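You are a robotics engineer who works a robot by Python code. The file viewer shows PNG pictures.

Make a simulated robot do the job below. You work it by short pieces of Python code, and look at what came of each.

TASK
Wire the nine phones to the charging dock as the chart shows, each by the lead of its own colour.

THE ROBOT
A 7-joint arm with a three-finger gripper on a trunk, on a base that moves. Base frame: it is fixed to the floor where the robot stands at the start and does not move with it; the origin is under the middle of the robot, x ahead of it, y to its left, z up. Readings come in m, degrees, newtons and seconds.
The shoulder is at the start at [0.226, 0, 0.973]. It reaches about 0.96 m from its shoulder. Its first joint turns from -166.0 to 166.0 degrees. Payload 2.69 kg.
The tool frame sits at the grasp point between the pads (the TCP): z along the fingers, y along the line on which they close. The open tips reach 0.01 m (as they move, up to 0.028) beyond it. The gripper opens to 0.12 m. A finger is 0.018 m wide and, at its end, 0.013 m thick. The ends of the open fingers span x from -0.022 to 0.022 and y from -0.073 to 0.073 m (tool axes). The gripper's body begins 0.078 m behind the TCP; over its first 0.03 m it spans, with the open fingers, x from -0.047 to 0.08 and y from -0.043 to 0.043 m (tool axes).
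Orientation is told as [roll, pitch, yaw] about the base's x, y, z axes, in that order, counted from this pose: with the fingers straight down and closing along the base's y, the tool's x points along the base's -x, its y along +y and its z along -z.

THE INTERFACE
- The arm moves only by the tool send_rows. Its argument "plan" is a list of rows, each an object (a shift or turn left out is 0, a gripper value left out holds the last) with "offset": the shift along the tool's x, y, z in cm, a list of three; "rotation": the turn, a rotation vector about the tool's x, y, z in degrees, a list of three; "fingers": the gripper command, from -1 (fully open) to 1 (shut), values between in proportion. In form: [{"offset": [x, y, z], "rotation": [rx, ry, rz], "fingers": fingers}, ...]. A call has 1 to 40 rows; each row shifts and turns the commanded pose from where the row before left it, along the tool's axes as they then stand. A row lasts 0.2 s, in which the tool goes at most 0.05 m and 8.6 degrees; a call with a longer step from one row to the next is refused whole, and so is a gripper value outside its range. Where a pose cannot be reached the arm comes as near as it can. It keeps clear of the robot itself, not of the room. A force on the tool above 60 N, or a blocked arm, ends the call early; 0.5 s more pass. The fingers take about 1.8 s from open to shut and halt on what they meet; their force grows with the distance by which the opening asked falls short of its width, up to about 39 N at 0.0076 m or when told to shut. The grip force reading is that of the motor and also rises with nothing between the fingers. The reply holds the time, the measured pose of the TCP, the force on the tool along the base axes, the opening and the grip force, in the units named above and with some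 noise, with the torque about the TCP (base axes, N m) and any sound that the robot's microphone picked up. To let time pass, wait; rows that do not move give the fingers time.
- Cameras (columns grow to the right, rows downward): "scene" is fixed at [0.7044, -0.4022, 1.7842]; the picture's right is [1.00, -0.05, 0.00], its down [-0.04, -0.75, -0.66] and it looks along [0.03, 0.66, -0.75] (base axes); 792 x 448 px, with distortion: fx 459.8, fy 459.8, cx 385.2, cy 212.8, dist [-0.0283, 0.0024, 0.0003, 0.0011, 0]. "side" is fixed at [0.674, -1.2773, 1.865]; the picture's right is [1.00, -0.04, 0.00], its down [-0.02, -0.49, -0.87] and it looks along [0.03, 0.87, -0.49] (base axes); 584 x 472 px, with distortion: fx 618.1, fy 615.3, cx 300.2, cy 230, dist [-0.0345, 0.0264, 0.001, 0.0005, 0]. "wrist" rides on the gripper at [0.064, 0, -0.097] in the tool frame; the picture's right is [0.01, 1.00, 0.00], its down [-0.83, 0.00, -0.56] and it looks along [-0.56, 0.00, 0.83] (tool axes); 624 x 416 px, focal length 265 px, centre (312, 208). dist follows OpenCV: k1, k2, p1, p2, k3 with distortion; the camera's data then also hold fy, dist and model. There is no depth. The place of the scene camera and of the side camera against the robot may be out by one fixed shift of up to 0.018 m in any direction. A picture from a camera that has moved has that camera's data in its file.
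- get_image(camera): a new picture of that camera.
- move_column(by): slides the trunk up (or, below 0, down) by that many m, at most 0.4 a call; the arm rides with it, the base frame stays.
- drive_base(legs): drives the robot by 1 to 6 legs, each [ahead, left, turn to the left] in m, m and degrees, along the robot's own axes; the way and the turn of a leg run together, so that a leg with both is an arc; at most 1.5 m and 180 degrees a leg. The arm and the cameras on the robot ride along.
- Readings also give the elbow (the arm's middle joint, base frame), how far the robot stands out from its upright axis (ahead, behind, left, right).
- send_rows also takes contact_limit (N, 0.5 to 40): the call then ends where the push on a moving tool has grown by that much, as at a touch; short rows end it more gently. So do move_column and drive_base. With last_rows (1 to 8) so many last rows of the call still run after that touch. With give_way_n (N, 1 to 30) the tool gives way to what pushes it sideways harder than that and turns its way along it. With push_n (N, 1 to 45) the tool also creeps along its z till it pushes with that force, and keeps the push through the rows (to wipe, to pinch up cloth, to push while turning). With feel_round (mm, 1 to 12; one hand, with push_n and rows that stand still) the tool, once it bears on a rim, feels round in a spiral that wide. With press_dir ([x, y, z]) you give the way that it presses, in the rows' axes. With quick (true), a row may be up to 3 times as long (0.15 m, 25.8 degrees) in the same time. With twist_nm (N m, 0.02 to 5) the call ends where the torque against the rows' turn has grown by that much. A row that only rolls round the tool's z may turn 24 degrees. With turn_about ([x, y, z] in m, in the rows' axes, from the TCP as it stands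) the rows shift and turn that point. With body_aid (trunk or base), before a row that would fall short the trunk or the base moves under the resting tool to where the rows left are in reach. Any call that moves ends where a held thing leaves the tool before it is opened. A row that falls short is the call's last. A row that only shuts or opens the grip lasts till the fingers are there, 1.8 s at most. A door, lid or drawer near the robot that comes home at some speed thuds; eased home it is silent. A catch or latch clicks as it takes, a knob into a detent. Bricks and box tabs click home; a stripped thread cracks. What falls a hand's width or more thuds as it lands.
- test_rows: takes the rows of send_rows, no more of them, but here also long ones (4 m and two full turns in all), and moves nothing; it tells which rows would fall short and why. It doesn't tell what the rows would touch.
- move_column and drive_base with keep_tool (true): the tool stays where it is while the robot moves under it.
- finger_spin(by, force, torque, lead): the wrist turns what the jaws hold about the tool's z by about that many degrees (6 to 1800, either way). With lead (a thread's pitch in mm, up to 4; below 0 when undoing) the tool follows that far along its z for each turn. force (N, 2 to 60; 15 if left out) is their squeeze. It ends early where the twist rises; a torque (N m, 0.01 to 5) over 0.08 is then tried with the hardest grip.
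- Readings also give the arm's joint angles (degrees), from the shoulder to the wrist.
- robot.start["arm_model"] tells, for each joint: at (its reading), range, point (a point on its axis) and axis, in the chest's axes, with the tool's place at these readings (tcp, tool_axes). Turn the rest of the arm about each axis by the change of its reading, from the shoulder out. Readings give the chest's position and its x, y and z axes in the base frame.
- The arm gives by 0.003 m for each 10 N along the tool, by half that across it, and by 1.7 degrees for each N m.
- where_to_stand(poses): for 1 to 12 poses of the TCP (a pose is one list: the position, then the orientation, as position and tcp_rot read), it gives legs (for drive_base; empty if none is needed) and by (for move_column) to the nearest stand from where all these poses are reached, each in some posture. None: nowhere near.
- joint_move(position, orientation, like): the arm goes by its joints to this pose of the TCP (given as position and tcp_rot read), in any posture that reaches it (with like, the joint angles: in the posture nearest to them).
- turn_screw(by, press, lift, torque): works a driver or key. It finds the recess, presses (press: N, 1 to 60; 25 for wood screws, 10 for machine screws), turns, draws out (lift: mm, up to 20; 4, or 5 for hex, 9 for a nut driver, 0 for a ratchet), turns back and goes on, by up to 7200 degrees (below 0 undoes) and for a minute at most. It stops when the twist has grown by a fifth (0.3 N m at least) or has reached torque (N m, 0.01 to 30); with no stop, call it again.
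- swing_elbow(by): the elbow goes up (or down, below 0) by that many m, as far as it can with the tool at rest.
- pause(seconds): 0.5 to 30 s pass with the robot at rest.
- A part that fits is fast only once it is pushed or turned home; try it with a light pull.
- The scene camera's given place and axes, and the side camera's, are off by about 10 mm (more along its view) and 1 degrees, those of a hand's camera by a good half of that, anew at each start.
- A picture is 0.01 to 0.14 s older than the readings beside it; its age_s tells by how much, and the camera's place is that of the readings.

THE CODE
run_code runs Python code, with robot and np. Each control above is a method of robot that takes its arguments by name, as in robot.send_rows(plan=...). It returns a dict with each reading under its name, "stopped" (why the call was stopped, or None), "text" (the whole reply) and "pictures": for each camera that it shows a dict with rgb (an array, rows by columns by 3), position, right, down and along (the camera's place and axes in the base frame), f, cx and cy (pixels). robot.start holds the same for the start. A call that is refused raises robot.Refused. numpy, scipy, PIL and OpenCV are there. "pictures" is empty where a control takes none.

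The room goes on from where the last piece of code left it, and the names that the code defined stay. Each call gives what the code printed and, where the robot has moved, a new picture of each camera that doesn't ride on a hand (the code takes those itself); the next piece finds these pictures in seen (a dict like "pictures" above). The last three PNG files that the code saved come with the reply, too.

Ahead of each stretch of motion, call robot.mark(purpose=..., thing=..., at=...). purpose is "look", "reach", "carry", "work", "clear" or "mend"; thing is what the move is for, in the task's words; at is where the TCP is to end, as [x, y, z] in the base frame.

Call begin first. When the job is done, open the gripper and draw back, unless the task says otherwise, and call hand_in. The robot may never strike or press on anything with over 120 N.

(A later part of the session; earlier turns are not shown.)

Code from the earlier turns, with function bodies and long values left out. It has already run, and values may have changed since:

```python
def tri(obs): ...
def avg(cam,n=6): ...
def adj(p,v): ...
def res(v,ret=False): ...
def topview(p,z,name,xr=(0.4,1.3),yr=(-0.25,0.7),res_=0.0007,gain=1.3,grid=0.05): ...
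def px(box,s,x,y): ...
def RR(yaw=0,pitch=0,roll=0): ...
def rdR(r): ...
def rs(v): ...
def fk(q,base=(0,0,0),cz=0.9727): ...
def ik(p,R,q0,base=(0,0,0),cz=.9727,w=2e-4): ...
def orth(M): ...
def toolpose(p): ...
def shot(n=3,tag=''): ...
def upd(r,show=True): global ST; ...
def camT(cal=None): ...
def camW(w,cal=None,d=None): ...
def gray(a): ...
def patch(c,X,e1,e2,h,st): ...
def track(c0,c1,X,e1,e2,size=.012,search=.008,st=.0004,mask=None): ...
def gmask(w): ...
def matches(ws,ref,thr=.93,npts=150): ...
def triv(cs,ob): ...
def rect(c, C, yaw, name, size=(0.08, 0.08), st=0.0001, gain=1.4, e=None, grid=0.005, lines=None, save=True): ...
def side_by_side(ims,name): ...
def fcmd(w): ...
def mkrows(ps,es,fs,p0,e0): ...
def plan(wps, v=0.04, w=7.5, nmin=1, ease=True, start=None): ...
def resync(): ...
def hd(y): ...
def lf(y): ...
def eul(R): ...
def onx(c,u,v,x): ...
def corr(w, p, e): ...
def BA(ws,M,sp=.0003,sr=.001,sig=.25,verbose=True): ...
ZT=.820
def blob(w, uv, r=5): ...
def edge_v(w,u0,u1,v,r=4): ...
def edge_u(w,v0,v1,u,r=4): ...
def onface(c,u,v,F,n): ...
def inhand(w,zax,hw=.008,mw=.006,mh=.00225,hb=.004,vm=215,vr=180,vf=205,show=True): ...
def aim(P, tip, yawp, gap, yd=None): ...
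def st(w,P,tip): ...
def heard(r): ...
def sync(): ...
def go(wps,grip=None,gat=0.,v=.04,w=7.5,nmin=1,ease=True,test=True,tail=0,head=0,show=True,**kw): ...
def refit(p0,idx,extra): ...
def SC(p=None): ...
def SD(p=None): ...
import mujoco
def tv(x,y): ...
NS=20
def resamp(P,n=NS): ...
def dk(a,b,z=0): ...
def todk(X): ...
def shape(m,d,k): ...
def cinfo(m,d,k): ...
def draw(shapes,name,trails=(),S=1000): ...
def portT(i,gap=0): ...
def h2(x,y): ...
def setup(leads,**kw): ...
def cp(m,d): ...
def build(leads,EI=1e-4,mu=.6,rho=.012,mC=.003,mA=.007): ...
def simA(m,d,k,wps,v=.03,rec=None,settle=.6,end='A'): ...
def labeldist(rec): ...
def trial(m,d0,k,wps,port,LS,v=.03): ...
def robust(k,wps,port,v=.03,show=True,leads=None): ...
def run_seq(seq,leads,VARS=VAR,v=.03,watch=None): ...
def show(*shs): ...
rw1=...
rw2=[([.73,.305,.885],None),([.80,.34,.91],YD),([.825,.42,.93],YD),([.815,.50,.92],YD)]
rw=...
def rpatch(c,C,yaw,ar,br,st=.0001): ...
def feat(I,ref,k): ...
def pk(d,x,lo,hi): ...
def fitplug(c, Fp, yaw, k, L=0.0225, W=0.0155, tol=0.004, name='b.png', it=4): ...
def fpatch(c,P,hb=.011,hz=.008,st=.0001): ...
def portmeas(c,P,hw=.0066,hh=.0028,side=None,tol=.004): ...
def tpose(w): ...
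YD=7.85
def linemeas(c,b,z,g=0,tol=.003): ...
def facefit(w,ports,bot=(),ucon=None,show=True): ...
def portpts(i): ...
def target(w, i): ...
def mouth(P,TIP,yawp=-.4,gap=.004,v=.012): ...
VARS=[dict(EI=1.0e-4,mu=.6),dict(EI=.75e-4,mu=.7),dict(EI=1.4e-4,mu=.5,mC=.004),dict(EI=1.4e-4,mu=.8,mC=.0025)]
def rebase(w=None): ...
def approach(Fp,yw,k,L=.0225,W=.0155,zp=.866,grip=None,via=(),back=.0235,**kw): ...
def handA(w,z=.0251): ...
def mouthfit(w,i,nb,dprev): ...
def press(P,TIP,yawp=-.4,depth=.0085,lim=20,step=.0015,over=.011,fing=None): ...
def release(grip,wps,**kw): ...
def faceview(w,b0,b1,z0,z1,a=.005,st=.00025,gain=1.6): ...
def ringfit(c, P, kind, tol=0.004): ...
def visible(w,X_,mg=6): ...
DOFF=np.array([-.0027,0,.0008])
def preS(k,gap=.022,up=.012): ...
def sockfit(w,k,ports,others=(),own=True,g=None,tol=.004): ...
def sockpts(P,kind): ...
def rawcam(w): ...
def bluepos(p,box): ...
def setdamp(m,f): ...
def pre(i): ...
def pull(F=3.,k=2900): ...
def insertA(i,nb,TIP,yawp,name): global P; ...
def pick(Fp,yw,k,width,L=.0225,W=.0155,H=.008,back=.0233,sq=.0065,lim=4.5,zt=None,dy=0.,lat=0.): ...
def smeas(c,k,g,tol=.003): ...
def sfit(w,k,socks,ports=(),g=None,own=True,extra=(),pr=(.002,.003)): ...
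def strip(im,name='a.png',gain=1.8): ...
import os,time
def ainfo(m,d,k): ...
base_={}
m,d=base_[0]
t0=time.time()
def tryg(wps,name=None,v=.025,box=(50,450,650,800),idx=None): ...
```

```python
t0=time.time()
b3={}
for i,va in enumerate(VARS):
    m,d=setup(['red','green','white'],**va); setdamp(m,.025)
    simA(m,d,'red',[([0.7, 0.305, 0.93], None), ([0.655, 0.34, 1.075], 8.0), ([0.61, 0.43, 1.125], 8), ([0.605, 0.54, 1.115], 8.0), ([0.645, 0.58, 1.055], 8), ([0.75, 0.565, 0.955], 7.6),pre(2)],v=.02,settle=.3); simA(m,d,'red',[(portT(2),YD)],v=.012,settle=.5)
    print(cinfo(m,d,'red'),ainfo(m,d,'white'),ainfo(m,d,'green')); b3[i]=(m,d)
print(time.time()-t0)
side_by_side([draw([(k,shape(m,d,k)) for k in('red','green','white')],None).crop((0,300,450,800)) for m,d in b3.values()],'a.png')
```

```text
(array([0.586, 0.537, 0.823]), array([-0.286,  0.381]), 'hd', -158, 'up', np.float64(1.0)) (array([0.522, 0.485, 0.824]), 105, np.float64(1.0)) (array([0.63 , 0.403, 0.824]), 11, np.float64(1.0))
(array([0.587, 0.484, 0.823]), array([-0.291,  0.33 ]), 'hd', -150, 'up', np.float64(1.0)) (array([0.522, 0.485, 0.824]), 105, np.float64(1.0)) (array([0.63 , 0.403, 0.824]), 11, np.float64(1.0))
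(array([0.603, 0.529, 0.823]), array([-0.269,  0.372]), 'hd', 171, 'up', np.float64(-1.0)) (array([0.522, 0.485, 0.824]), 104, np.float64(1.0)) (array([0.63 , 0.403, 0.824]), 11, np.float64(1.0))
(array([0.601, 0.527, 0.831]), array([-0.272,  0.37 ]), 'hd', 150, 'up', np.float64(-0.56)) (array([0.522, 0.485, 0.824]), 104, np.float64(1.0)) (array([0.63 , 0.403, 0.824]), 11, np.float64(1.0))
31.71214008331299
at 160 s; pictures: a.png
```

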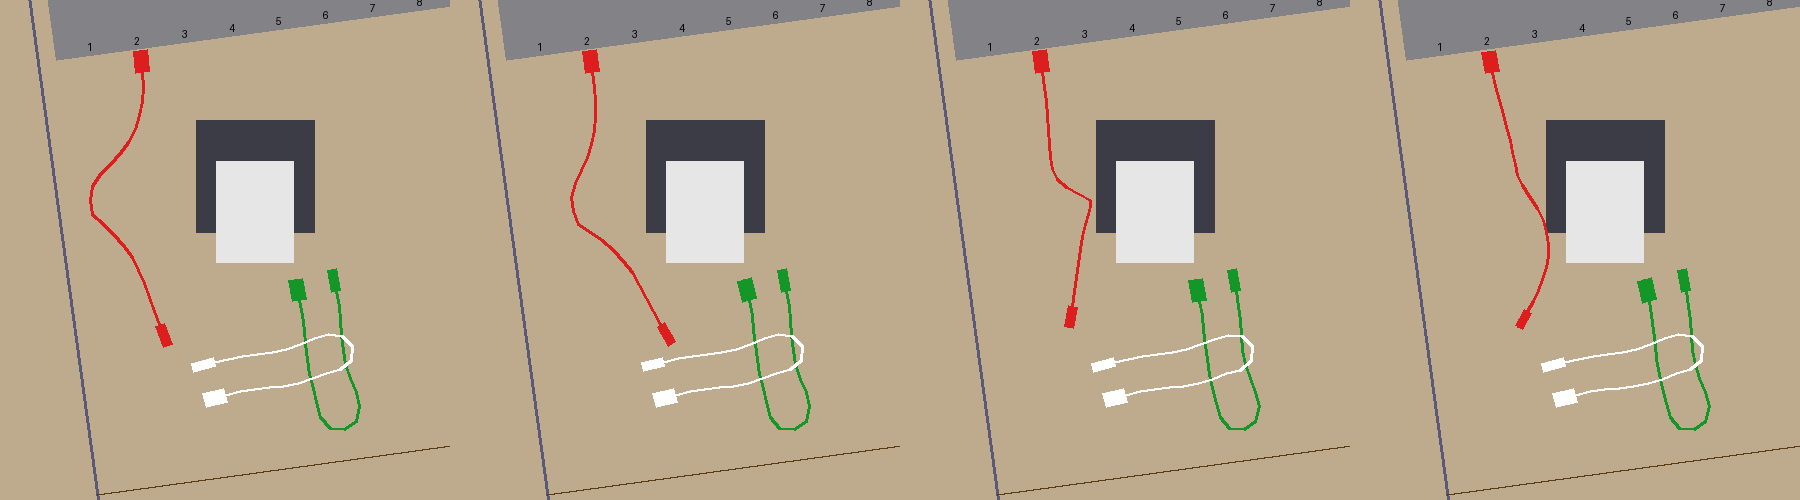

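```python
m1,d1=b3[1]; nq=7+4*NS
for i in (0,2,3):
    m,d=b3[i]; d.qpos[:nq]=d1.qpos[:nq]; d.qvel[:]=0; mujoco.mj_step(m,d,300)
def try3(seq,name=None,v=.025,box=(0,300,450,800),src=None,leads=('red','green','white'),idx=None):
    ims=[];out={}; src=src or b3
    for i in (idx or src):
        m,d=src[i]; d=cp(m,d)
        for k,wps,kw in seq: simA(m,d,k,wps,**{'v':v,'settle':.4,**kw})
        sh=[(k,shape(m,d,k)) for k in leads]
        print(i,'wA',ainfo(m,d,'white'),' '.join('%sC %s h%d u%.1f'%(k[0],*[cinfo(m,d,k)[j] for j in(0,3,5)]) for k in leads),'wU',np.round(shape(m,d,'white')[11]-[0,0,ZT],3)); ims.append(draw(sh,None).crop(box)); out[i]=(m,d)
    if name: side_by_side([x.resize((x.width*8//9,x.height*8//9)) for x in ims],name)
    return out
t0=time.time()
oA=try3([('green',[((.612,.41,.88),8),((.60,.48,.89),8),((.64,.56,.89),8),((.74,.595,.89),8),pre(1),(portT(1),YD)],{})],'a.png')
oB=try3([('green',[((.612,.41,.90),8),((.58,.45,1.03),8),((.58,.53,1.1),8),((.65,.585,1.05),8),((.75,.595,.95),8),pre(1),(portT(1),YD)],{})],'b.png')
print(time.time()-t0)
```

```text
0 wA (array([0.656, 0.579, 0.832]), 119, np.float64(-0.99)) rC [0.662 0.507 0.823] h-116 u1.0 gC [0.678 0.42  0.824] h-85 u1.0 wC [0.657 0.566 0.824] h74 u-0.0 wU [0.677 0.433 0.021]
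1 wA (array([0.598, 0.546, 0.824]), 137, np.float64(-1.0)) rC [0.612 0.497 0.824] h-144 u1.0 gC [0.664 0.419 0.823] h-98 u1.0 wC [0.591 0.528 0.824] h100 u-1.0 wU [0.68  0.422 0.007]
2 wA (array([0.689, 0.591, 0.825]), 92, np.float64(1.0)) rC [0.677 0.487 0.823] h-107 u1.0 gC [0.658 0.431 0.824] h-96 u1.0 wC [0.702 0.582 0.824] h75 u1.0 wU [0.633 0.454 0.002]
3 wA (array([0.679, 0.58 , 0.826]), 102, np.float64(-0.98)) rC [0.676 0.495 0.823] h-109 u1.0 gC [0.679 0.417 0.824] h-87 u1.0 wC [0.662 0.579 0.825] h77 u-0.9 wU [0.66  0.435 0.02 ]
0 wA (array([0.547, 0.492, 0.824]), 110, np.float64(-1.0)) rC [0.604 0.483 0.823] h-143 u1.0 gC [0.615 0.522 0.823] h-136 u1.0 wC [0.572 0.497 0.824] h80 u-1.0 wU [0.58  0.351 0.002]
1 wA (array([0.549, 0.51 , 0.824]), 26, np.float64(-1.0)) rC [0.59  0.483 0.823] h-149 u1.0 gC [0.594 0.531 0.823] h-146 u1.0 wC [0.581 0.495 0.824] h-3 u-1.0 wU [0.434 0.531 0.002]
2 wA (array([0.547, 0.491, 0.824]), 109, np.float64(-1.0)) rC [0.632 0.482 0.823] h-128 u1.0 gC [0.598 0.553 0.827] h-156 u0.8 wC [0.571 0.495 0.824] h79 u-1.0 wU [0.574 0.349 0.002]
3 wA (array([0.547, 0.516, 0.826]), -12, np.float64(-0.96)) rC [0.627 0.478 0.823] h-130 u1.0 gC [0.668 0.556 0.831] h-144 u-0.0 wC [0.555 0.496 0.825] h-38 u-1.0 wU [0.433 0.586 0.002]
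55.03354048728943
at 160 s; pictures: a.png, b.png
```

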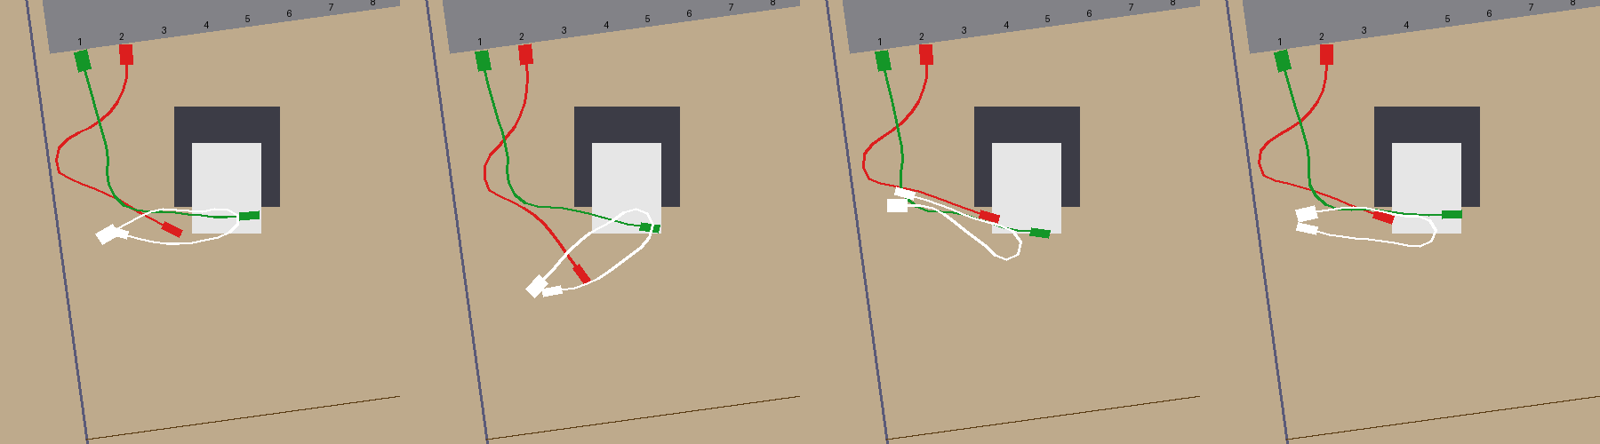

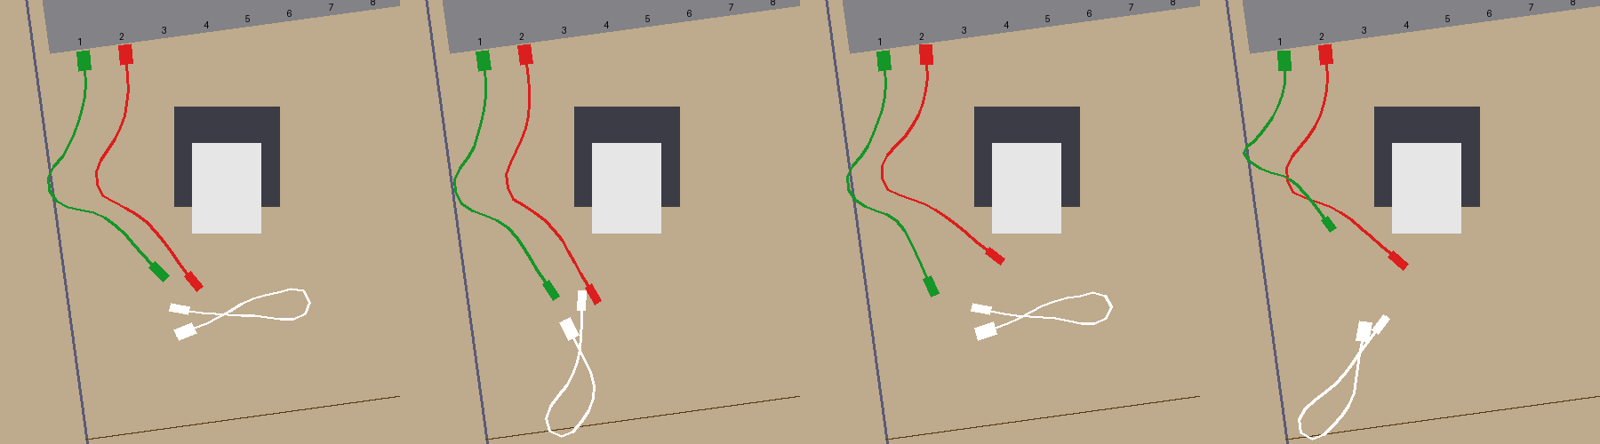

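```python
import copy
def withmu(md,mu):
    m,d=md; m2=copy.copy(m)
    for g in range(m2.ngeom):
        if m2.geom_bodyid[g]>0 and m2.geom_type[g]==3: m2.geom_friction[g,0]=mu
    d2=mujoco.MjData(m2); d2.qpos[:]=d.qpos; d2.mocap_pos[:]=d.mocap_pos; d2.mocap_quat[:]=d.mocap_quat; d2.eq_active[:]=d.eq_active; mujoco.mj_forward(m2,d2); return m2,d2
for m,d in base_.values(): setdamp(m,.02)
srcs={'0':base_[0],'0lo':withmu(base_[0],.3),'2':base_[2],'2lo':withmu(base_[2],.3)}
def ev(wps,v=.03,srcs=srcs,k='green',o='white'):
    s=''
    for nm,(m,d) in srcs.items():
        d=cp(m,d); simA(m,d,k,wps,v=v,settle=.8); a=ainfo(m,d,o); s+=' | %s A(%.2f %.2f) h%d u%.1f Uz%.3f'%(nm,*a[0][:2],a[1],a[2],shape(m,d,o)[:,2].max()-ZT)
    return s
t0=time.time()
for x,y in [(.56,.36),(.62,.36),(.68,.38),(.62,.42),(.52,.42)]:
    print((x,y),ev([((.615,.404,.89),8),(((x+.615)/2,(y+.404)/2,1.0),8),((x,y,1.14),8)]))
print(time.time()-t0)
```

```text
(0.56, 0.36)  | 0 A(0.54 0.48) h85 u-1.0 Uz0.051 | 0lo A(0.54 0.48) h82 u-1.0 Uz0.049 | 2 A(0.53 0.49) h89 u-0.0 Uz0.056 | 2lo A(0.53 0.49) h88 u-0.0 Uz0.056
(0.62, 0.36)  | 0 A(0.54 0.49) h112 u-0.0 Uz0.052 | 0lo A(0.55 0.49) h106 u-1.0 Uz0.049 | 2 A(0.53 0.49) h109 u-0.0 Uz0.057 | 2lo A(0.53 0.49) h110 u-0.0 Uz0.056
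(0.68, 0.38)  | 0 A(0.54 0.49) h132 u-0.0 Uz0.072 | 0lo A(0.54 0.49) h132 u-0.0 Uz0.052 | 2 A(0.55 0.50) h124 u-1.0 Uz0.055 | 2lo A(0.55 0.49) h123 u-1.0 Uz0.054
(0.62, 0.42)  | 0 A(0.54 0.49) h120 u-0.0 Uz0.035 | 0lo A(0.54 0.49) h123 u-0.0 Uz0.035 | 2 A(0.54 0.49) h114 u-0.0 Uz0.060 | 2lo A(0.54 0.49) h122 u0.0 Uz0.035
(0.52, 0.42)  | 0 A(0.56 0.46) h43 u-0.0 Uz0.053 | 0lo A(0.53 0.49) h62 u-0.0 Uz0.080 | 2 A(0.54 0.49) h71 u-1.0 Uz0.006 | 2lo A(0.54 0.48) h69 u-0.9 Uz0.007
42.052669048309326
at 160 s; pictures: none, as the robot has not moved
```

```python
def simseq(m,d,seq,v=.025):
    for k,wps,kw in seq:
        kw=dict(kw); rel=kw.pop('rel',False); simA(m,d,k,wps,**{'v':v,'settle':.3,**kw})
        if rel: d.eq_active[m.equality(('w' if kw.get('end','A')=='A' else 'v')+k).id]=0; mujoco.mj_step(m,d,200)
def run(seq,src,leads,name=None,box=(0,300,560,800),idx=None,sc=.7):
    ims=[];out={}
    for i in (idx or src):
        m,d=src[i]; d=cp(m,d); simseq(m,d,seq); sh=[(k,shape(m,d,k)) for k in leads]
        print(i,' | '.join('%s A(%.3f %.3f h%d u%.1f) C(%.3f %.3f %.3f h%d u%.1f)'%(k[:2],*ainfo(m,d,k)[0][:2],*ainfo(m,d,k)[1:],*cinfo(m,d,k)[0],cinfo(m,d,k)[3],cinfo(m,d,k)[5]) for k in leads)); ims.append(draw(sh,None).crop(box)); out[i]=(m,d)
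    if name: side_by_side([x.resize((int(x.width*sc),int(x.height*sc))) for x in ims],name)
    return out
GW=('green','white')
z1=run([('green',[((.617,.40,.875),5),((.615,.33,.885),-25),((.575,.262,.87),-55),((.57,.258,.849),-55)],{'rel':True})],base_,GW,'a.png')
z2=run([('white',[((.526,.47,.88),100),((.56,.40,.98),70),((.60,.32,1.06),30),((.63,.27,1.11),8)],{})],z1,GW,'b.png')
z3=run([('white',[((.526,.47,.88),100),((.56,.47,1.0),70),((.60,.50,1.11),8),((.62,.55,1.11),8)],{})],z1,GW,'c.png')
```

```text
0 gr A(0.576 0.250 h-70 u1.0) C(0.638 0.365 0.823 h13 u1.0) | wh A(0.522 0.485 h104 u1.0) C(0.555 0.496 0.824 h104 u1.0)
1 gr A(0.576 0.249 h-67 u1.0) C(0.639 0.365 0.823 h11 u1.0) | wh A(0.522 0.485 h104 u1.0) C(0.555 0.496 0.824 h104 u1.0)
2 gr A(0.577 0.254 h-73 u1.0) C(0.638 0.365 0.823 h14 u1.0) | wh A(0.522 0.485 h104 u1.0) C(0.555 0.496 0.824 h104 u1.0)
3 gr A(0.576 0.250 h-71 u1.0) C(0.638 0.364 0.824 h14 u1.0) | wh A(0.522 0.485 h104 u1.0) C(0.555 0.495 0.824 h104 u1.0)
0 gr A(0.579 0.273 h-95 u1.0) C(0.622 0.286 0.823 h-49 u1.0) | wh A(0.641 0.271 h7 u1.0) C(0.593 0.281 0.829 h77 u-0.0)
1 gr A(0.579 0.258 h-86 u1.0) C(0.628 0.285 0.827 h-39 u1.0) | wh A(0.641 0.271 h7 u1.0) C(0.591 0.325 0.829 h53 u-0.7)
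2 gr A(0.566 0.300 h-132 u-1.0) C(0.617 0.260 0.823 h-119 u-1.0) | wh A(0.641 0.272 h9 u1.0) C(0.564 0.201 0.843 h-88 u0.2)
3 gr A(0.567 0.260 h-112 u0.0) C(0.585 0.276 0.832 h26 u0.2) | wh A(0.641 0.272 h9 u1.0) C(0.555 0.189 0.848 h-105 u0.2)
0 gr A(0.575 0.282 h-71 u1.0) C(0.571 0.476 0.842 h76 u1.0) | wh A(0.631 0.552 h11 u1.0) C(0.572 0.460 0.830 h-77 u0.1)
1 gr A(0.576 0.252 h-70 u1.0) C(0.571 0.440 0.823 h74 u1.0) | wh A(0.631 0.552 h8 u1.0) C(0.580 0.498 0.830 h-70 u0.0)
2 gr A(0.542 0.463 h-108 u1.0) C(0.588 0.465 0.826 h-66 u1.0) | wh A(0.631 0.552 h9 u1.0) C(0.565 0.515 0.829 h-102 u0.1)
3 gr A(0.577 0.304 h-69 u1.0) C(0.595 0.477 0.823 h60 u1.0) | wh A(0.631 0.552 h8 u1.0) C(0.586 0.521 0.840 h-38 u0.1)
at 160 s; pictures: a.png, b.png, c.png
```

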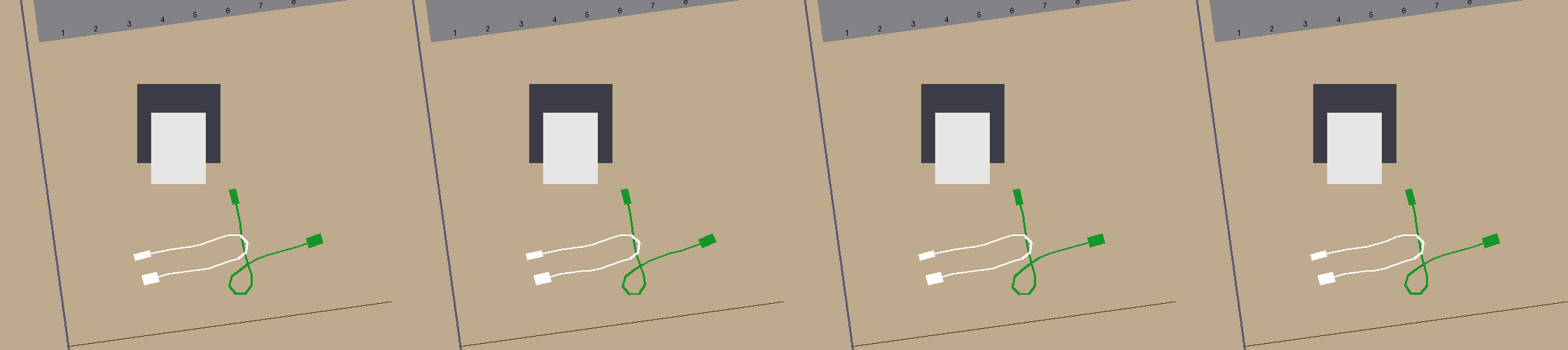

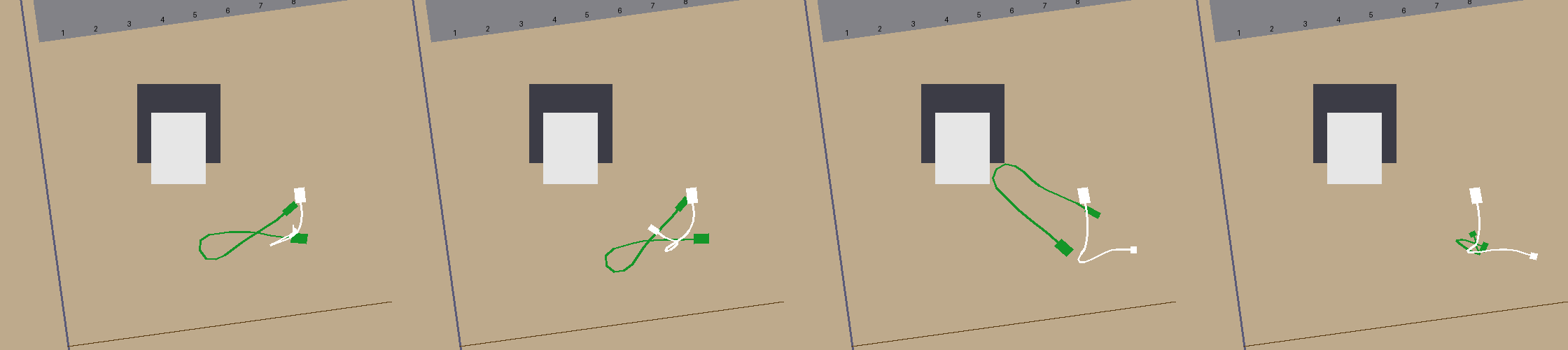

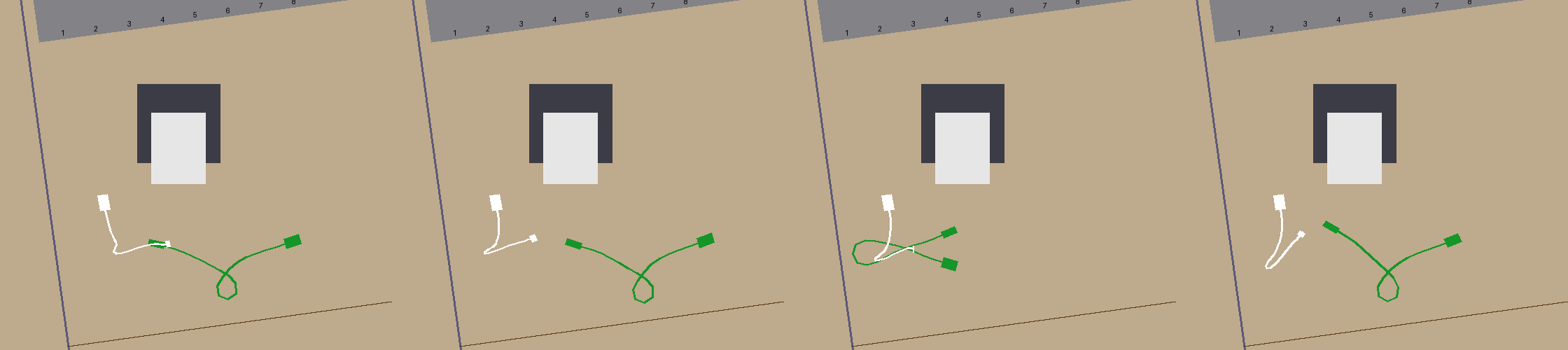

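```python
RGW=('red','green','white')
w1=run([('white',[((.526,.47,.88),100),((.56,.47,1.0),70),((.60,.50,1.11),8),((.62,.55,1.11),8)],{})],base_,GW,'a.png')
w2=run([('white',[((.526,.47,.87),100),((.60,.50,.90),60),((.68,.53,.97),20),((.70,.55,1.1),8)],{})],base_,GW,'b.png')
w3=run([('white',[((.526,.47,.88),100),((.60,.43,.95),50),((.70,.42,1.02),8),((.74,.42,1.12),8)],{})],base_,GW,'c.png')
```

```text
0 gr A(0.639 0.388 h-46 u-1.0) C(0.620 0.376 0.823 h-81 u-1.0) | wh A(0.631 0.552 h9 u1.0) C(0.574 0.507 0.829 h-77 u0.1)
1 gr A(0.639 0.388 h-45 u-1.0) C(0.621 0.372 0.823 h-78 u-1.0) | wh A(0.631 0.552 h10 u1.0) C(0.565 0.514 0.830 h115 u-0.5)
2 gr A(0.638 0.387 h-43 u-1.0) C(0.622 0.374 0.823 h-76 u-1.0) | wh A(0.631 0.552 h9 u1.0) C(0.573 0.501 0.830 h-87 u0.1)
3 gr A(0.614 0.393 h-52 u-1.0) C(0.607 0.395 0.823 h-77 u-1.0) | wh A(0.631 0.552 h8 u1.0) C(0.578 0.521 0.842 h-37 u0.1)
0 gr A(0.635 0.403 h-71 u-0.9) C(0.627 0.401 0.825 h-92 u-0.9) | wh A(0.711 0.552 h8 u1.0) C(0.585 0.546 0.830 h148 u0.0)
1 gr A(0.644 0.412 h-61 u0.0) C(0.638 0.403 0.826 h-66 u0.0) | wh A(0.711 0.551 h8 u1.0) C(0.569 0.534 0.830 h-178 u0.6)
2 gr A(0.636 0.400 h-70 u-1.0) C(0.629 0.398 0.823 h-95 u-1.0) | wh A(0.711 0.552 h8 u1.0) C(0.628 0.512 0.830 h-98 u0.2)
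3 gr A(0.626 0.403 h-71 u-1.0) C(0.621 0.400 0.823 h-94 u-1.0) | wh A(0.711 0.552 h9 u1.0) C(0.657 0.514 0.831 h-37 u0.1)
0 gr A(0.645 0.386 h-43 u-1.0) C(0.632 0.371 0.823 h-77 u-1.0) | wh A(0.751 0.421 h8 u1.0) C(0.653 0.405 0.838 h-84 u0.0)
1 gr A(0.640 0.387 h-38 u-1.0) C(0.629 0.367 0.823 h-76 u-1.0) | wh A(0.751 0.421 h7 u1.0) C(0.648 0.429 0.831 h-155 u0.1)
2 gr A(0.648 0.387 h-47 u-1.0) C(0.630 0.373 0.823 h-82 u-1.0) | wh A(0.751 0.422 h8 u1.0) C(0.681 0.400 0.835 h-99 u0.1)
3 gr A(0.661 0.406 h-76 u-0.2) C(0.651 0.408 0.827 h-87 u-0.1) | wh A(0.751 0.421 h6 u1.0) C(0.649 0.464 0.837 h109 u0.1)
at 160 s; pictures: a.png, b.png, c.png
```

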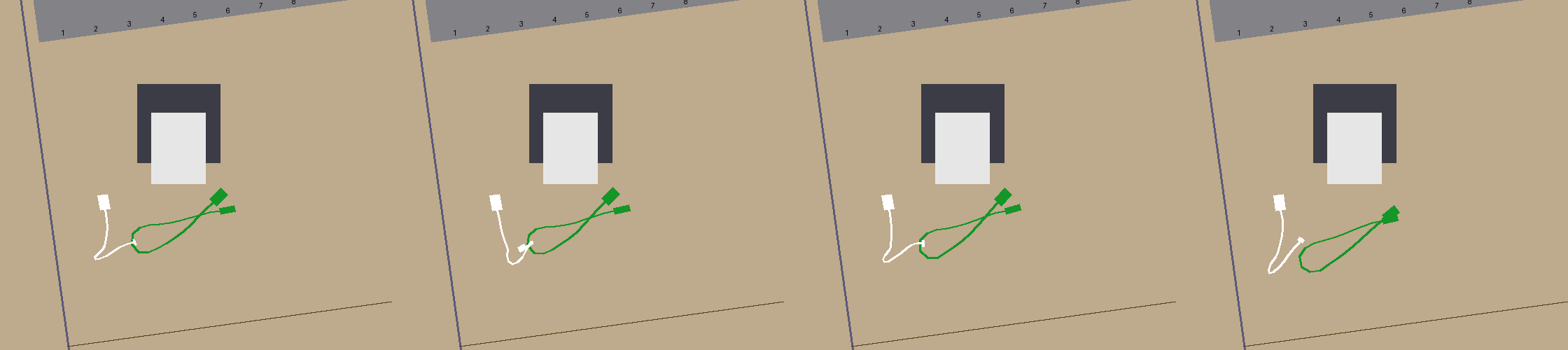

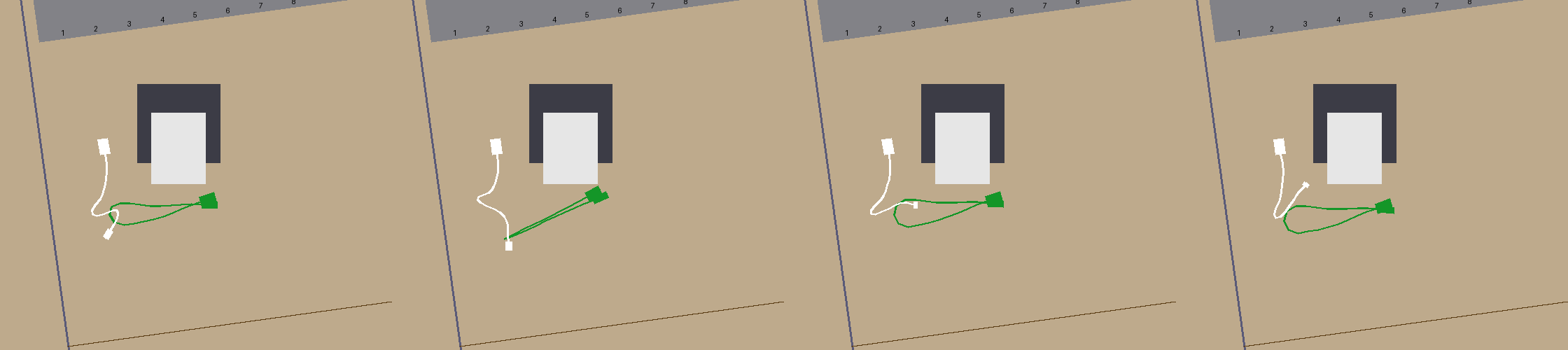

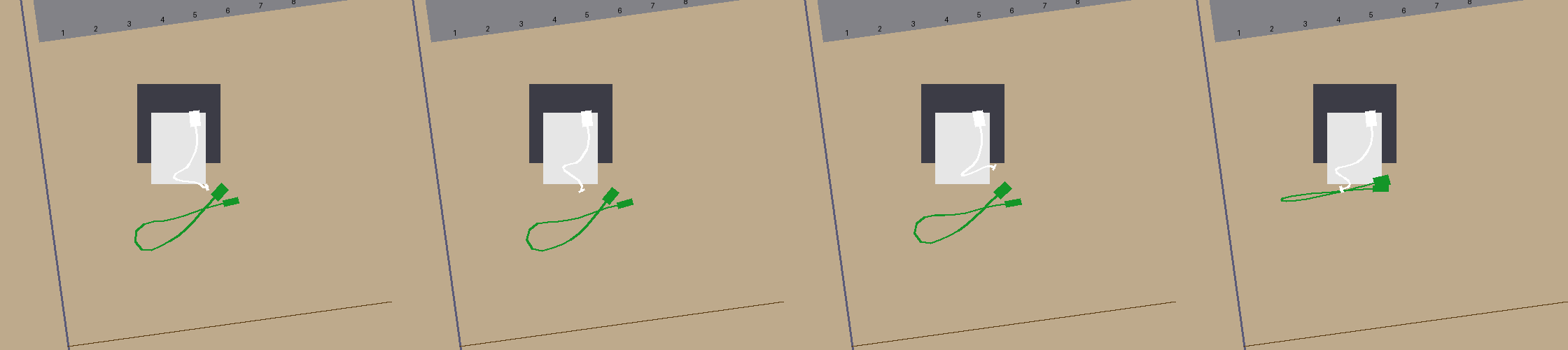

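```python
y1=run([('green',[((.626,.3625,.856),10),((.59,.36,.857),10),((.555,.358,.856),10)],{'rel':True,'end':'C','v':.012})],base_,GW,'a.png')
y2=run([('green',[((.612,.41,.90),8),((.58,.45,1.03),8),((.58,.53,1.1),8)],{})],y1,GW,'b.png')
y3=run([('green',[((.612,.41,.90),8),((.54,.42,1.0),8),((.52,.43,1.09),8),((.58,.53,1.11),8)],{})],y1,GW,'c.png')
```

```text
0 gr A(0.585 0.393 h1 u1.0) C(0.569 0.353 0.823 h0 u1.0) | wh A(0.526 0.489 h79 u1.0) C(0.559 0.492 0.824 h73 u1.0)
1 gr A(0.602 0.398 h0 u1.0) C(0.572 0.349 0.823 h-7 u1.0) | wh A(0.523 0.486 h97 u1.0) C(0.558 0.494 0.824 h80 u1.0)
2 gr A(0.578 0.394 h-1 u1.0) C(0.568 0.355 0.823 h0 u1.0) | wh A(0.528 0.490 h69 u1.0) C(0.559 0.491 0.824 h70 u1.0)
3 gr A(0.583 0.394 h1 u1.0) C(0.569 0.351 0.823 h-3 u1.0) | wh A(0.526 0.489 h76 u1.0) C(0.558 0.490 0.824 h72 u1.0)
0 gr A(0.591 0.532 h11 u1.0) C(0.528 0.425 0.843 h-79 u0.3) | wh A(0.539 0.490 h82 u0.0) C(0.562 0.491 0.824 h72 u0.0)
1 gr A(0.591 0.532 h8 u1.0) C(0.528 0.506 0.832 h-29 u0.0) | wh A(0.536 0.489 h106 u-0.0) C(0.566 0.494 0.824 h83 u-0.0)
2 gr A(0.591 0.532 h9 u1.0) C(0.522 0.466 0.832 h-73 u0.2) | wh A(0.547 0.496 h46 u-0.7) C(0.562 0.490 0.828 h20 u-0.7)
3 gr A(0.591 0.531 h8 u1.0) C(0.555 0.476 0.862 h-39 u0.2) | wh A(0.544 0.506 h-52 u0.4) C(0.559 0.500 0.830 h-6 u0.4)
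0 gr A(0.591 0.532 h9 u1.0) C(0.492 0.479 0.833 h-97 u0.2) | wh A(0.533 0.494 h8 u-0.0) C(0.551 0.488 0.826 h1 u-0.0)
1 gr A(0.591 0.532 h10 u1.0) C(0.468 0.416 0.872 h-94 u0.4) | wh A(0.516 0.500 h32 u1.0) C(0.562 0.490 0.825 h19 u0.0)
2 gr A(0.591 0.532 h9 u1.0) C(0.535 0.486 0.865 h-26 u0.2) | wh A(0.539 0.506 h-10 u0.2) C(0.560 0.500 0.830 h17 u0.5)
3 gr A(0.591 0.532 h9 u1.0) C(0.546 0.486 0.887 h-13 u0.3) | wh A(0.537 0.507 h19 u0.1) C(0.558 0.500 0.830 h29 u0.4)
at 160 s; pictures: a.png, b.png, c.png
```

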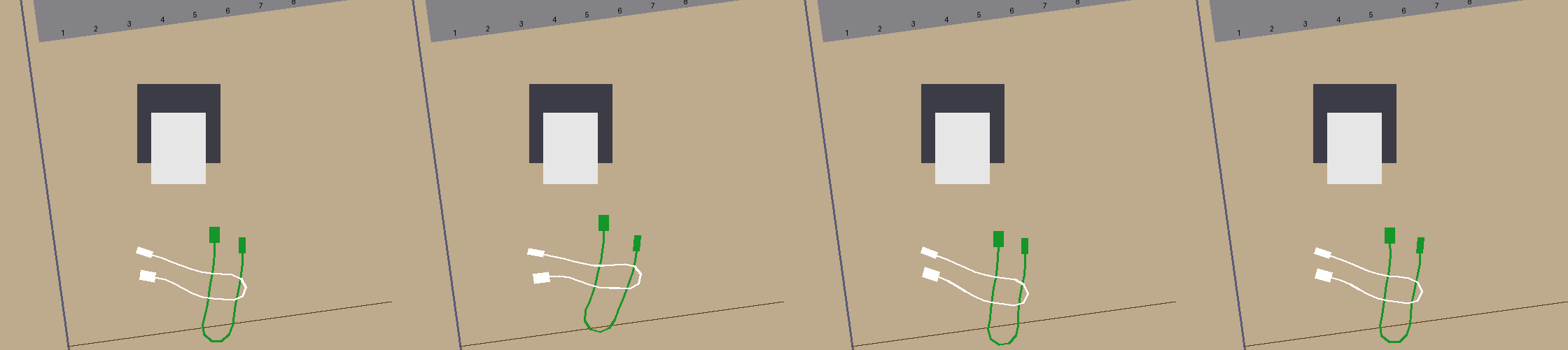

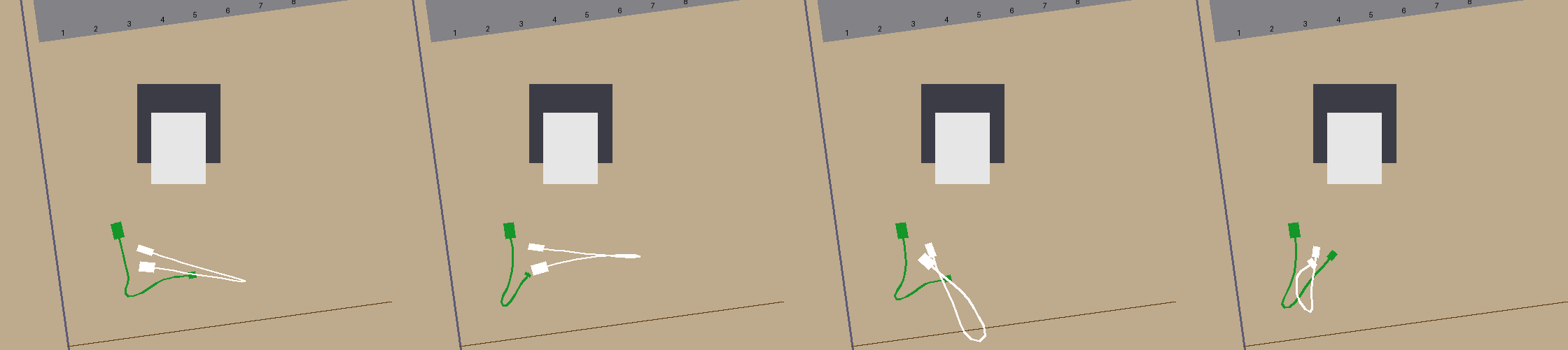

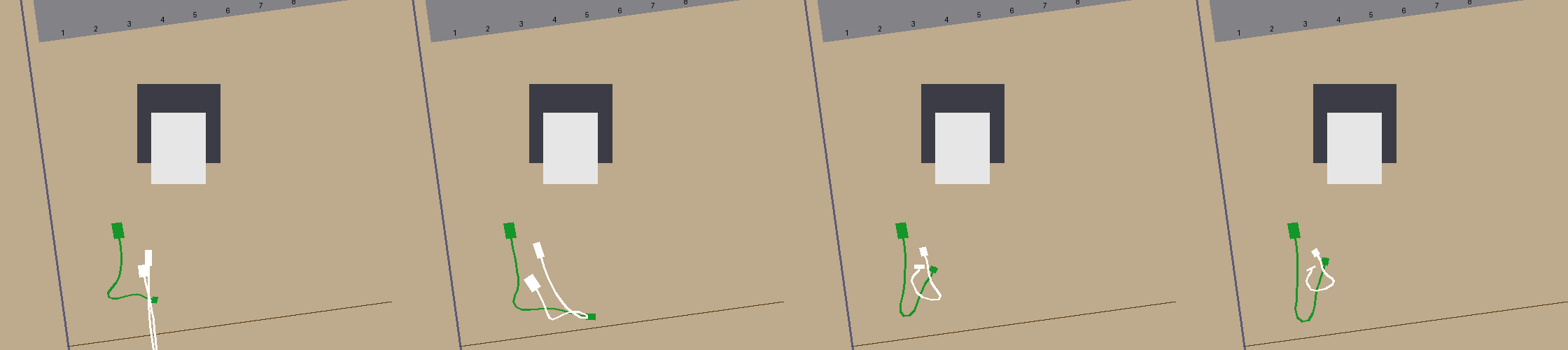

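```python
srcs={'0':base_[0],'1':base_[1],'2':base_[2],'3':base_[3],'0lo':withmu(base_[0],.3)}
def ev(wps,v=.025,srcs=srcs):
    s=''
    for nm,(m,d) in srcs.items():
        d=cp(m,d); simA(m,d,'green',wps,v=v,settle=.6); a=ainfo(m,d,'white'); S=shape(m,d,'white'); sep=np.linalg.norm(a[0]-cinfo(m,d,'white')[0])
        s+='\n    %s A(%.2f %.2f) h%d u%.1f sep%.3f U(%.2f %.2f %.3f)'%(nm,*a[0][:2],a[1],a[2],sep,*S[11][:2],S[:,2].max()-ZT)
    return s
t0=time.time()
for x,y,z in [(.56,.38,1.19),(.60,.40,1.19),(.60,.44,1.17),(.54,.43,1.17)]:
    print((x,y,z),ev([((.615,.404,.89),8),(((x+.615)/2,(y+.404)/2,1.02),8),((x,y,z),8)]))
print(time.time()-t0)
```

```text
(0.56, 0.38, 1.19) 
    0 A(0.54 0.48) h85 u-1.0 sep0.020 U(0.50 0.35 0.006)
    1 A(0.54 0.49) h90 u-0.9 sep0.014 U(0.53 0.36 0.087)
    2 A(0.53 0.49) h88 u-0.0 sep0.030 U(0.52 0.37 0.100)
    3 A(0.53 0.49) h87 u-0.0 sep0.027 U(0.52 0.38 0.108)
    0lo A(0.53 0.49) h89 u-0.0 sep0.029 U(0.52 0.37 0.100)
(0.6, 0.4, 1.19) 
    0 A(0.53 0.49) h108 u-0.0 sep0.034 U(0.56 0.37 0.097)
    1 A(0.52 0.49) h103 u0.8 sep0.039 U(0.57 0.41 0.122)
    2 A(0.54 0.49) h118 u0.0 sep0.028 U(0.60 0.36 0.035)
    3 A(0.53 0.50) h106 u-0.0 sep0.032 U(0.56 0.38 0.110)
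    0lo A(0.53 0.49) h109 u0.0 sep0.033 U(0.56 0.37 0.096)
(0.6, 0.44, 1.17) 
    0 A(0.54 0.49) h121 u0.0 sep0.028 U(0.60 0.36 0.035)
    1 A(0.55 0.49) h112 u-1.0 sep0.033 U(0.57 0.38 0.079)
    2 A(0.54 0.49) h121 u0.0 sep0.027 U(0.61 0.36 0.035)
    3 A(0.54 0.49) h118 u-0.0 sep0.028 U(0.59 0.35 0.036)
    0lo A(0.54 0.49) h122 u0.0 sep0.027 U(0.61 0.36 0.035)
(0.54, 0.43, 1.17) 
    0 A(0.54 0.48) h75 u-1.0 sep0.020 U(0.47 0.37 0.006)
    1 A(0.52 0.50) h53 u0.8 sep0.039 U(0.52 0.41 0.119)
    2 A(0.54 0.49) h79 u-1.0 sep0.020 U(0.48 0.37 0.005)
    3 A(0.54 0.48) h93 u-1.0 sep0.021 U(0.52 0.35 0.005)
    0lo A(0.54 0.48) h59 u-1.0 sep0.021 U(0.44 0.39 0.005)
38.470563888549805
at 160 s; pictures: none, as the robot has not moved
```

```python
src5={**base_,4:withmu(base_[0],.3)}
u1=run([('green',[((.617,.407,.88),10),((.59,.46,.89),40),((.535,.495,.885),75),((.485,.49,.865),100),((.483,.488,.849),102)],{'rel':True})],src5,GW,'a.png',sc=.6)
u2=run([('white',[((.526,.47,.88),100),((.56,.40,.98),70),((.60,.32,1.06),30),((.63,.27,1.11),8)],{})],u1,GW,'b.png',sc=.6)
u3=run([('white',[((.526,.47,.88),100),((.58,.40,.94),60),((.65,.33,.97),20),((.75,.32,.97),8),((.82,.34,.95),8)],{})],u1,GW,'c.png',sc=.6)
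```

```text
0 gr A(0.481 0.499 h101 u1.0) C(0.639 0.367 0.823 h2 u1.0) | wh A(0.522 0.485 h104 u1.0) C(0.555 0.497 0.824 h103 u1.0)
1 gr A(0.481 0.499 h101 u1.0) C(0.639 0.366 0.823 h5 u1.0) | wh A(0.522 0.485 h104 u1.0) C(0.555 0.497 0.824 h103 u1.0)
2 gr A(0.481 0.499 h101 u1.0) C(0.639 0.370 0.823 h2 u1.0) | wh A(0.522 0.485 h104 u1.0) C(0.555 0.496 0.824 h104 u1.0)
3 gr A(0.481 0.499 h101 u1.0) C(0.639 0.368 0.823 h3 u1.0) | wh A(0.522 0.485 h104 u1.0) C(0.554 0.497 0.824 h104 u1.0)
4 gr A(0.481 0.499 h101 u1.0) C(0.639 0.368 0.823 h-1 u1.0) | wh A(0.522 0.485 h104 u1.0) C(0.555 0.496 0.824 h104 u1.0)
0 gr A(0.484 0.497 h83 u1.0) C(0.599 0.372 0.842 h8 u1.0) | wh A(0.641 0.271 h5 u1.0) C(0.579 0.371 0.830 h92 u-0.0)
1 gr A(0.481 0.498 h91 u1.0) C(0.611 0.383 0.837 h14 u1.0) | wh A(0.641 0.271 h5 u1.0) C(0.580 0.380 0.830 h99 u0.0)
2 gr A(0.484 0.495 h79 u1.0) C(0.598 0.364 0.832 h7 u1.0) | wh A(0.641 0.271 h4 u1.0) C(0.558 0.361 0.830 h107 u0.0)
3 gr A(0.484 0.495 h74 u1.0) C(0.580 0.350 0.843 h-3 u1.0) | wh A(0.641 0.271 h5 u1.0) C(0.565 0.348 0.830 h104 u-0.0)
4 gr A(0.482 0.498 h95 u1.0) C(0.620 0.381 0.827 h14 u0.9) | wh A(0.641 0.271 h5 u1.0) C(0.568 0.373 0.830 h104 u0.0)
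0 gr A(0.481 0.498 h107 u1.0) C(0.653 0.445 0.826 h35 u1.0) | wh A(0.831 0.341 h5 u1.0) C(0.597 0.469 0.824 h131 u-0.0)
1 gr A(0.481 0.498 h107 u1.0) C(0.670 0.421 0.824 h21 u1.0) | wh A(0.831 0.341 h6 u1.0) C(0.596 0.471 0.824 h125 u-0.0)
2 gr A(0.483 0.497 h108 u1.0) C(0.642 0.460 0.825 h44 u1.0) | wh A(0.831 0.341 h4 u1.0) C(0.599 0.470 0.824 h132 u-0.0)
3 gr A(0.482 0.498 h106 u1.0) C(0.637 0.454 0.829 h41 u1.0) | wh A(0.831 0.341 h4 u1.0) C(0.603 0.475 0.824 h127 u-0.0)
4 gr A(0.481 0.499 h101 u1.0) C(0.627 0.447 0.828 h40 u1.0) | wh A(0.831 0.341 h5 u1.0) C(0.592 0.464 0.824 h135 u-0.0)
at 160 s; pictures: a.png, b.png, c.png
```

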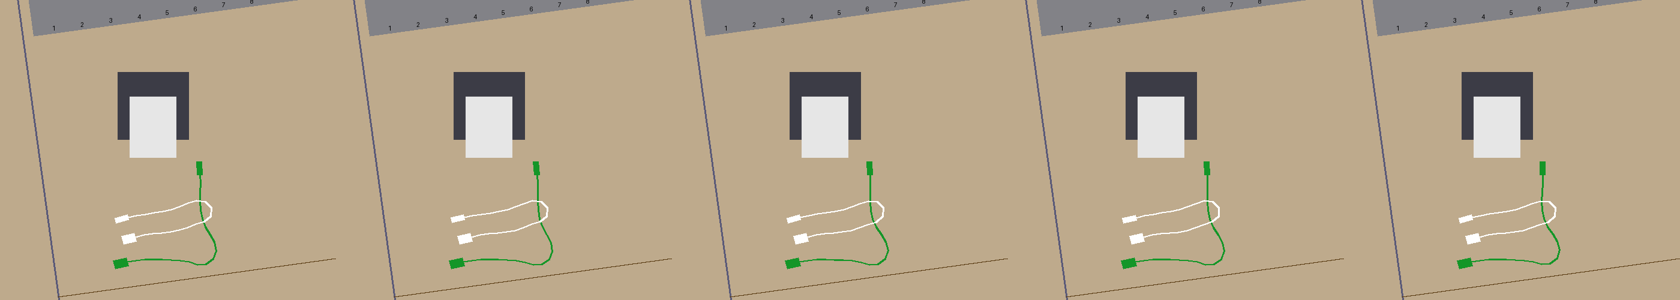

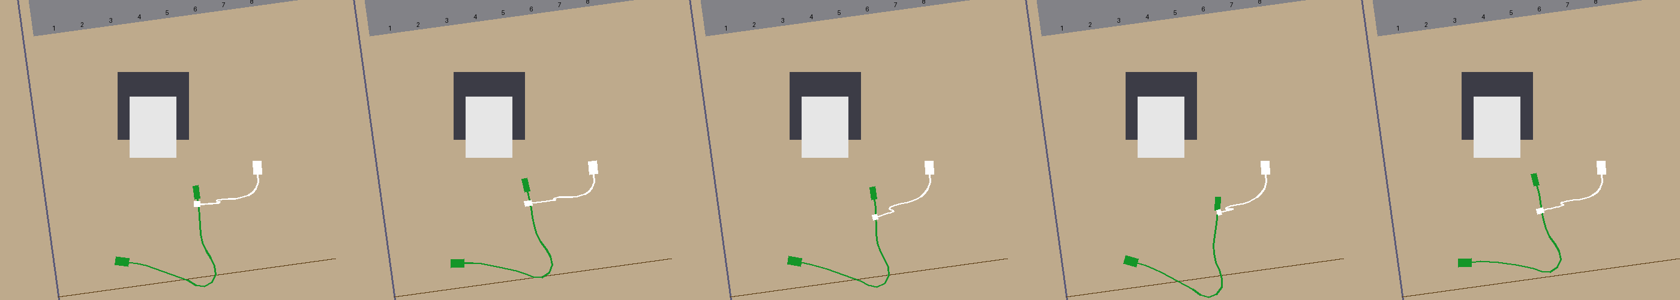

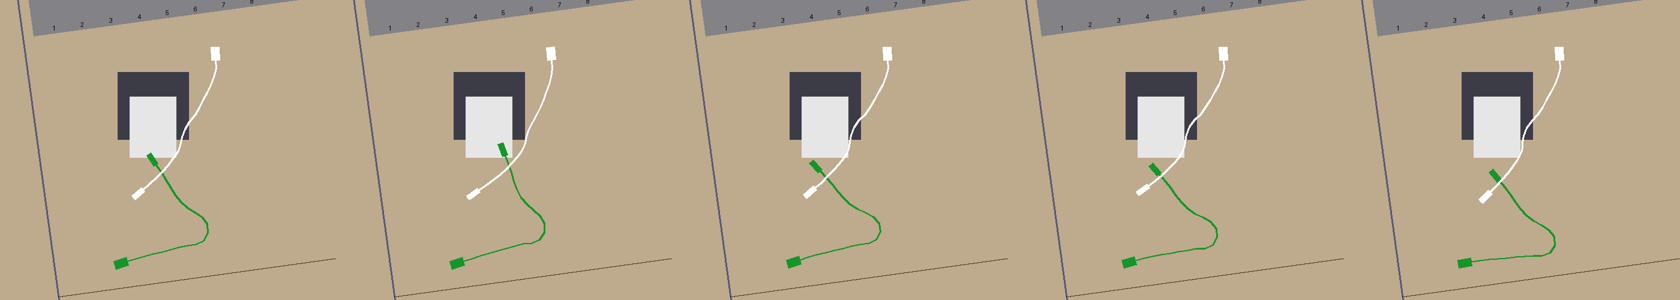

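```python
def pre(i,gap=.022,up=.013): return (portT(i,.009+gap)+DOFF+[0,0,up],YD)
print(pre(4,.012),pre(1))
t0=time.time()
g1=[((.617,.407,.88),10),((.59,.46,.89),40),((.535,.495,.885),75),((.485,.49,.865),100),((.483,.488,.849),102)]
s1=run([('green',g1,{'rel':True})],b3,RGW)
wR=[((.526,.47,.88),100),((.56,.40,.98),70),((.60,.32,1.06),30),((.66,.29,1.09),8),((.75,.31,1.0),8),((.82,.345,.91),8),((.835,.40,.89),8),pre(4,.012),(portT(4),YD)]
s2=run([('white',wR,{})],s1,RGW,'a.png',box=(0,300,560,800))
print(time.time()-t0)
```

```text
(array([0.8368, 0.4602, 0.8855]), 7.85) (array([0.8074, 0.6003, 0.8855]), 7.85)
0 re A(0.858 0.559 h6 u1.0) C(0.603 0.483 0.823 h-143 u1.0) | gr A(0.481 0.499 h101 u1.0) C(0.639 0.367 0.823 h2 u1.0) | wh A(0.522 0.485 h105 u1.0) C(0.555 0.496 0.824 h104 u1.0)
1 re A(0.858 0.559 h7 u1.0) C(0.588 0.485 0.823 h-151 u1.0) | gr A(0.481 0.499 h101 u1.0) C(0.639 0.366 0.823 h5 u1.0) | wh A(0.522 0.485 h105 u1.0) C(0.555 0.497 0.824 h103 u1.0)
2 re A(0.858 0.558 h4 u1.0) C(0.632 0.482 0.823 h-128 u1.0) | gr A(0.481 0.499 h101 u1.0) C(0.639 0.370 0.823 h2 u1.0) | wh A(0.522 0.485 h104 u1.0) C(0.555 0.496 0.824 h104 u1.0)
3 re A(0.858 0.558 h5 u1.0) C(0.626 0.478 0.823 h-130 u1.0) | gr A(0.481 0.499 h101 u1.0) C(0.639 0.369 0.823 h3 u1.0) | wh A(0.522 0.485 h104 u1.0) C(0.554 0.497 0.824 h104 u1.0)
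0 re A(0.858 0.559 h6 u1.0) C(0.605 0.483 0.823 h-142 u1.0) | gr A(0.484 0.495 h101 u1.0) C(0.653 0.400 0.827 h28 u1.0) | wh A(0.871 0.466 h15 u1.0) C(0.625 0.397 0.824 h160 u-1.0)
1 re A(0.858 0.559 h7 u1.0) C(0.590 0.485 0.823 h-150 u1.0) | gr A(0.481 0.497 h98 u1.0) C(0.655 0.400 0.824 h21 u1.0) | wh A(0.871 0.466 h14 u1.0) C(0.615 0.396 0.825 h166 u-1.0)
2 re A(0.858 0.558 h4 u1.0) C(0.633 0.482 0.823 h-128 u1.0) | gr A(0.486 0.493 h111 u1.0) C(0.674 0.400 0.824 h18 u1.0) | wh A(0.871 0.466 h16 u1.0) C(0.632 0.399 0.825 h161 u-1.0)
3 re A(0.858 0.558 h5 u1.0) C(0.629 0.477 0.823 h-129 u1.0) | gr A(0.483 0.495 h96 u1.0) C(0.646 0.376 0.828 h7 u1.0) | wh A(0.871 0.466 h17 u1.0) C(0.626 0.385 0.824 h172 u-1.0)
45.24520421028137
at 160 s; pictures: a.png
```

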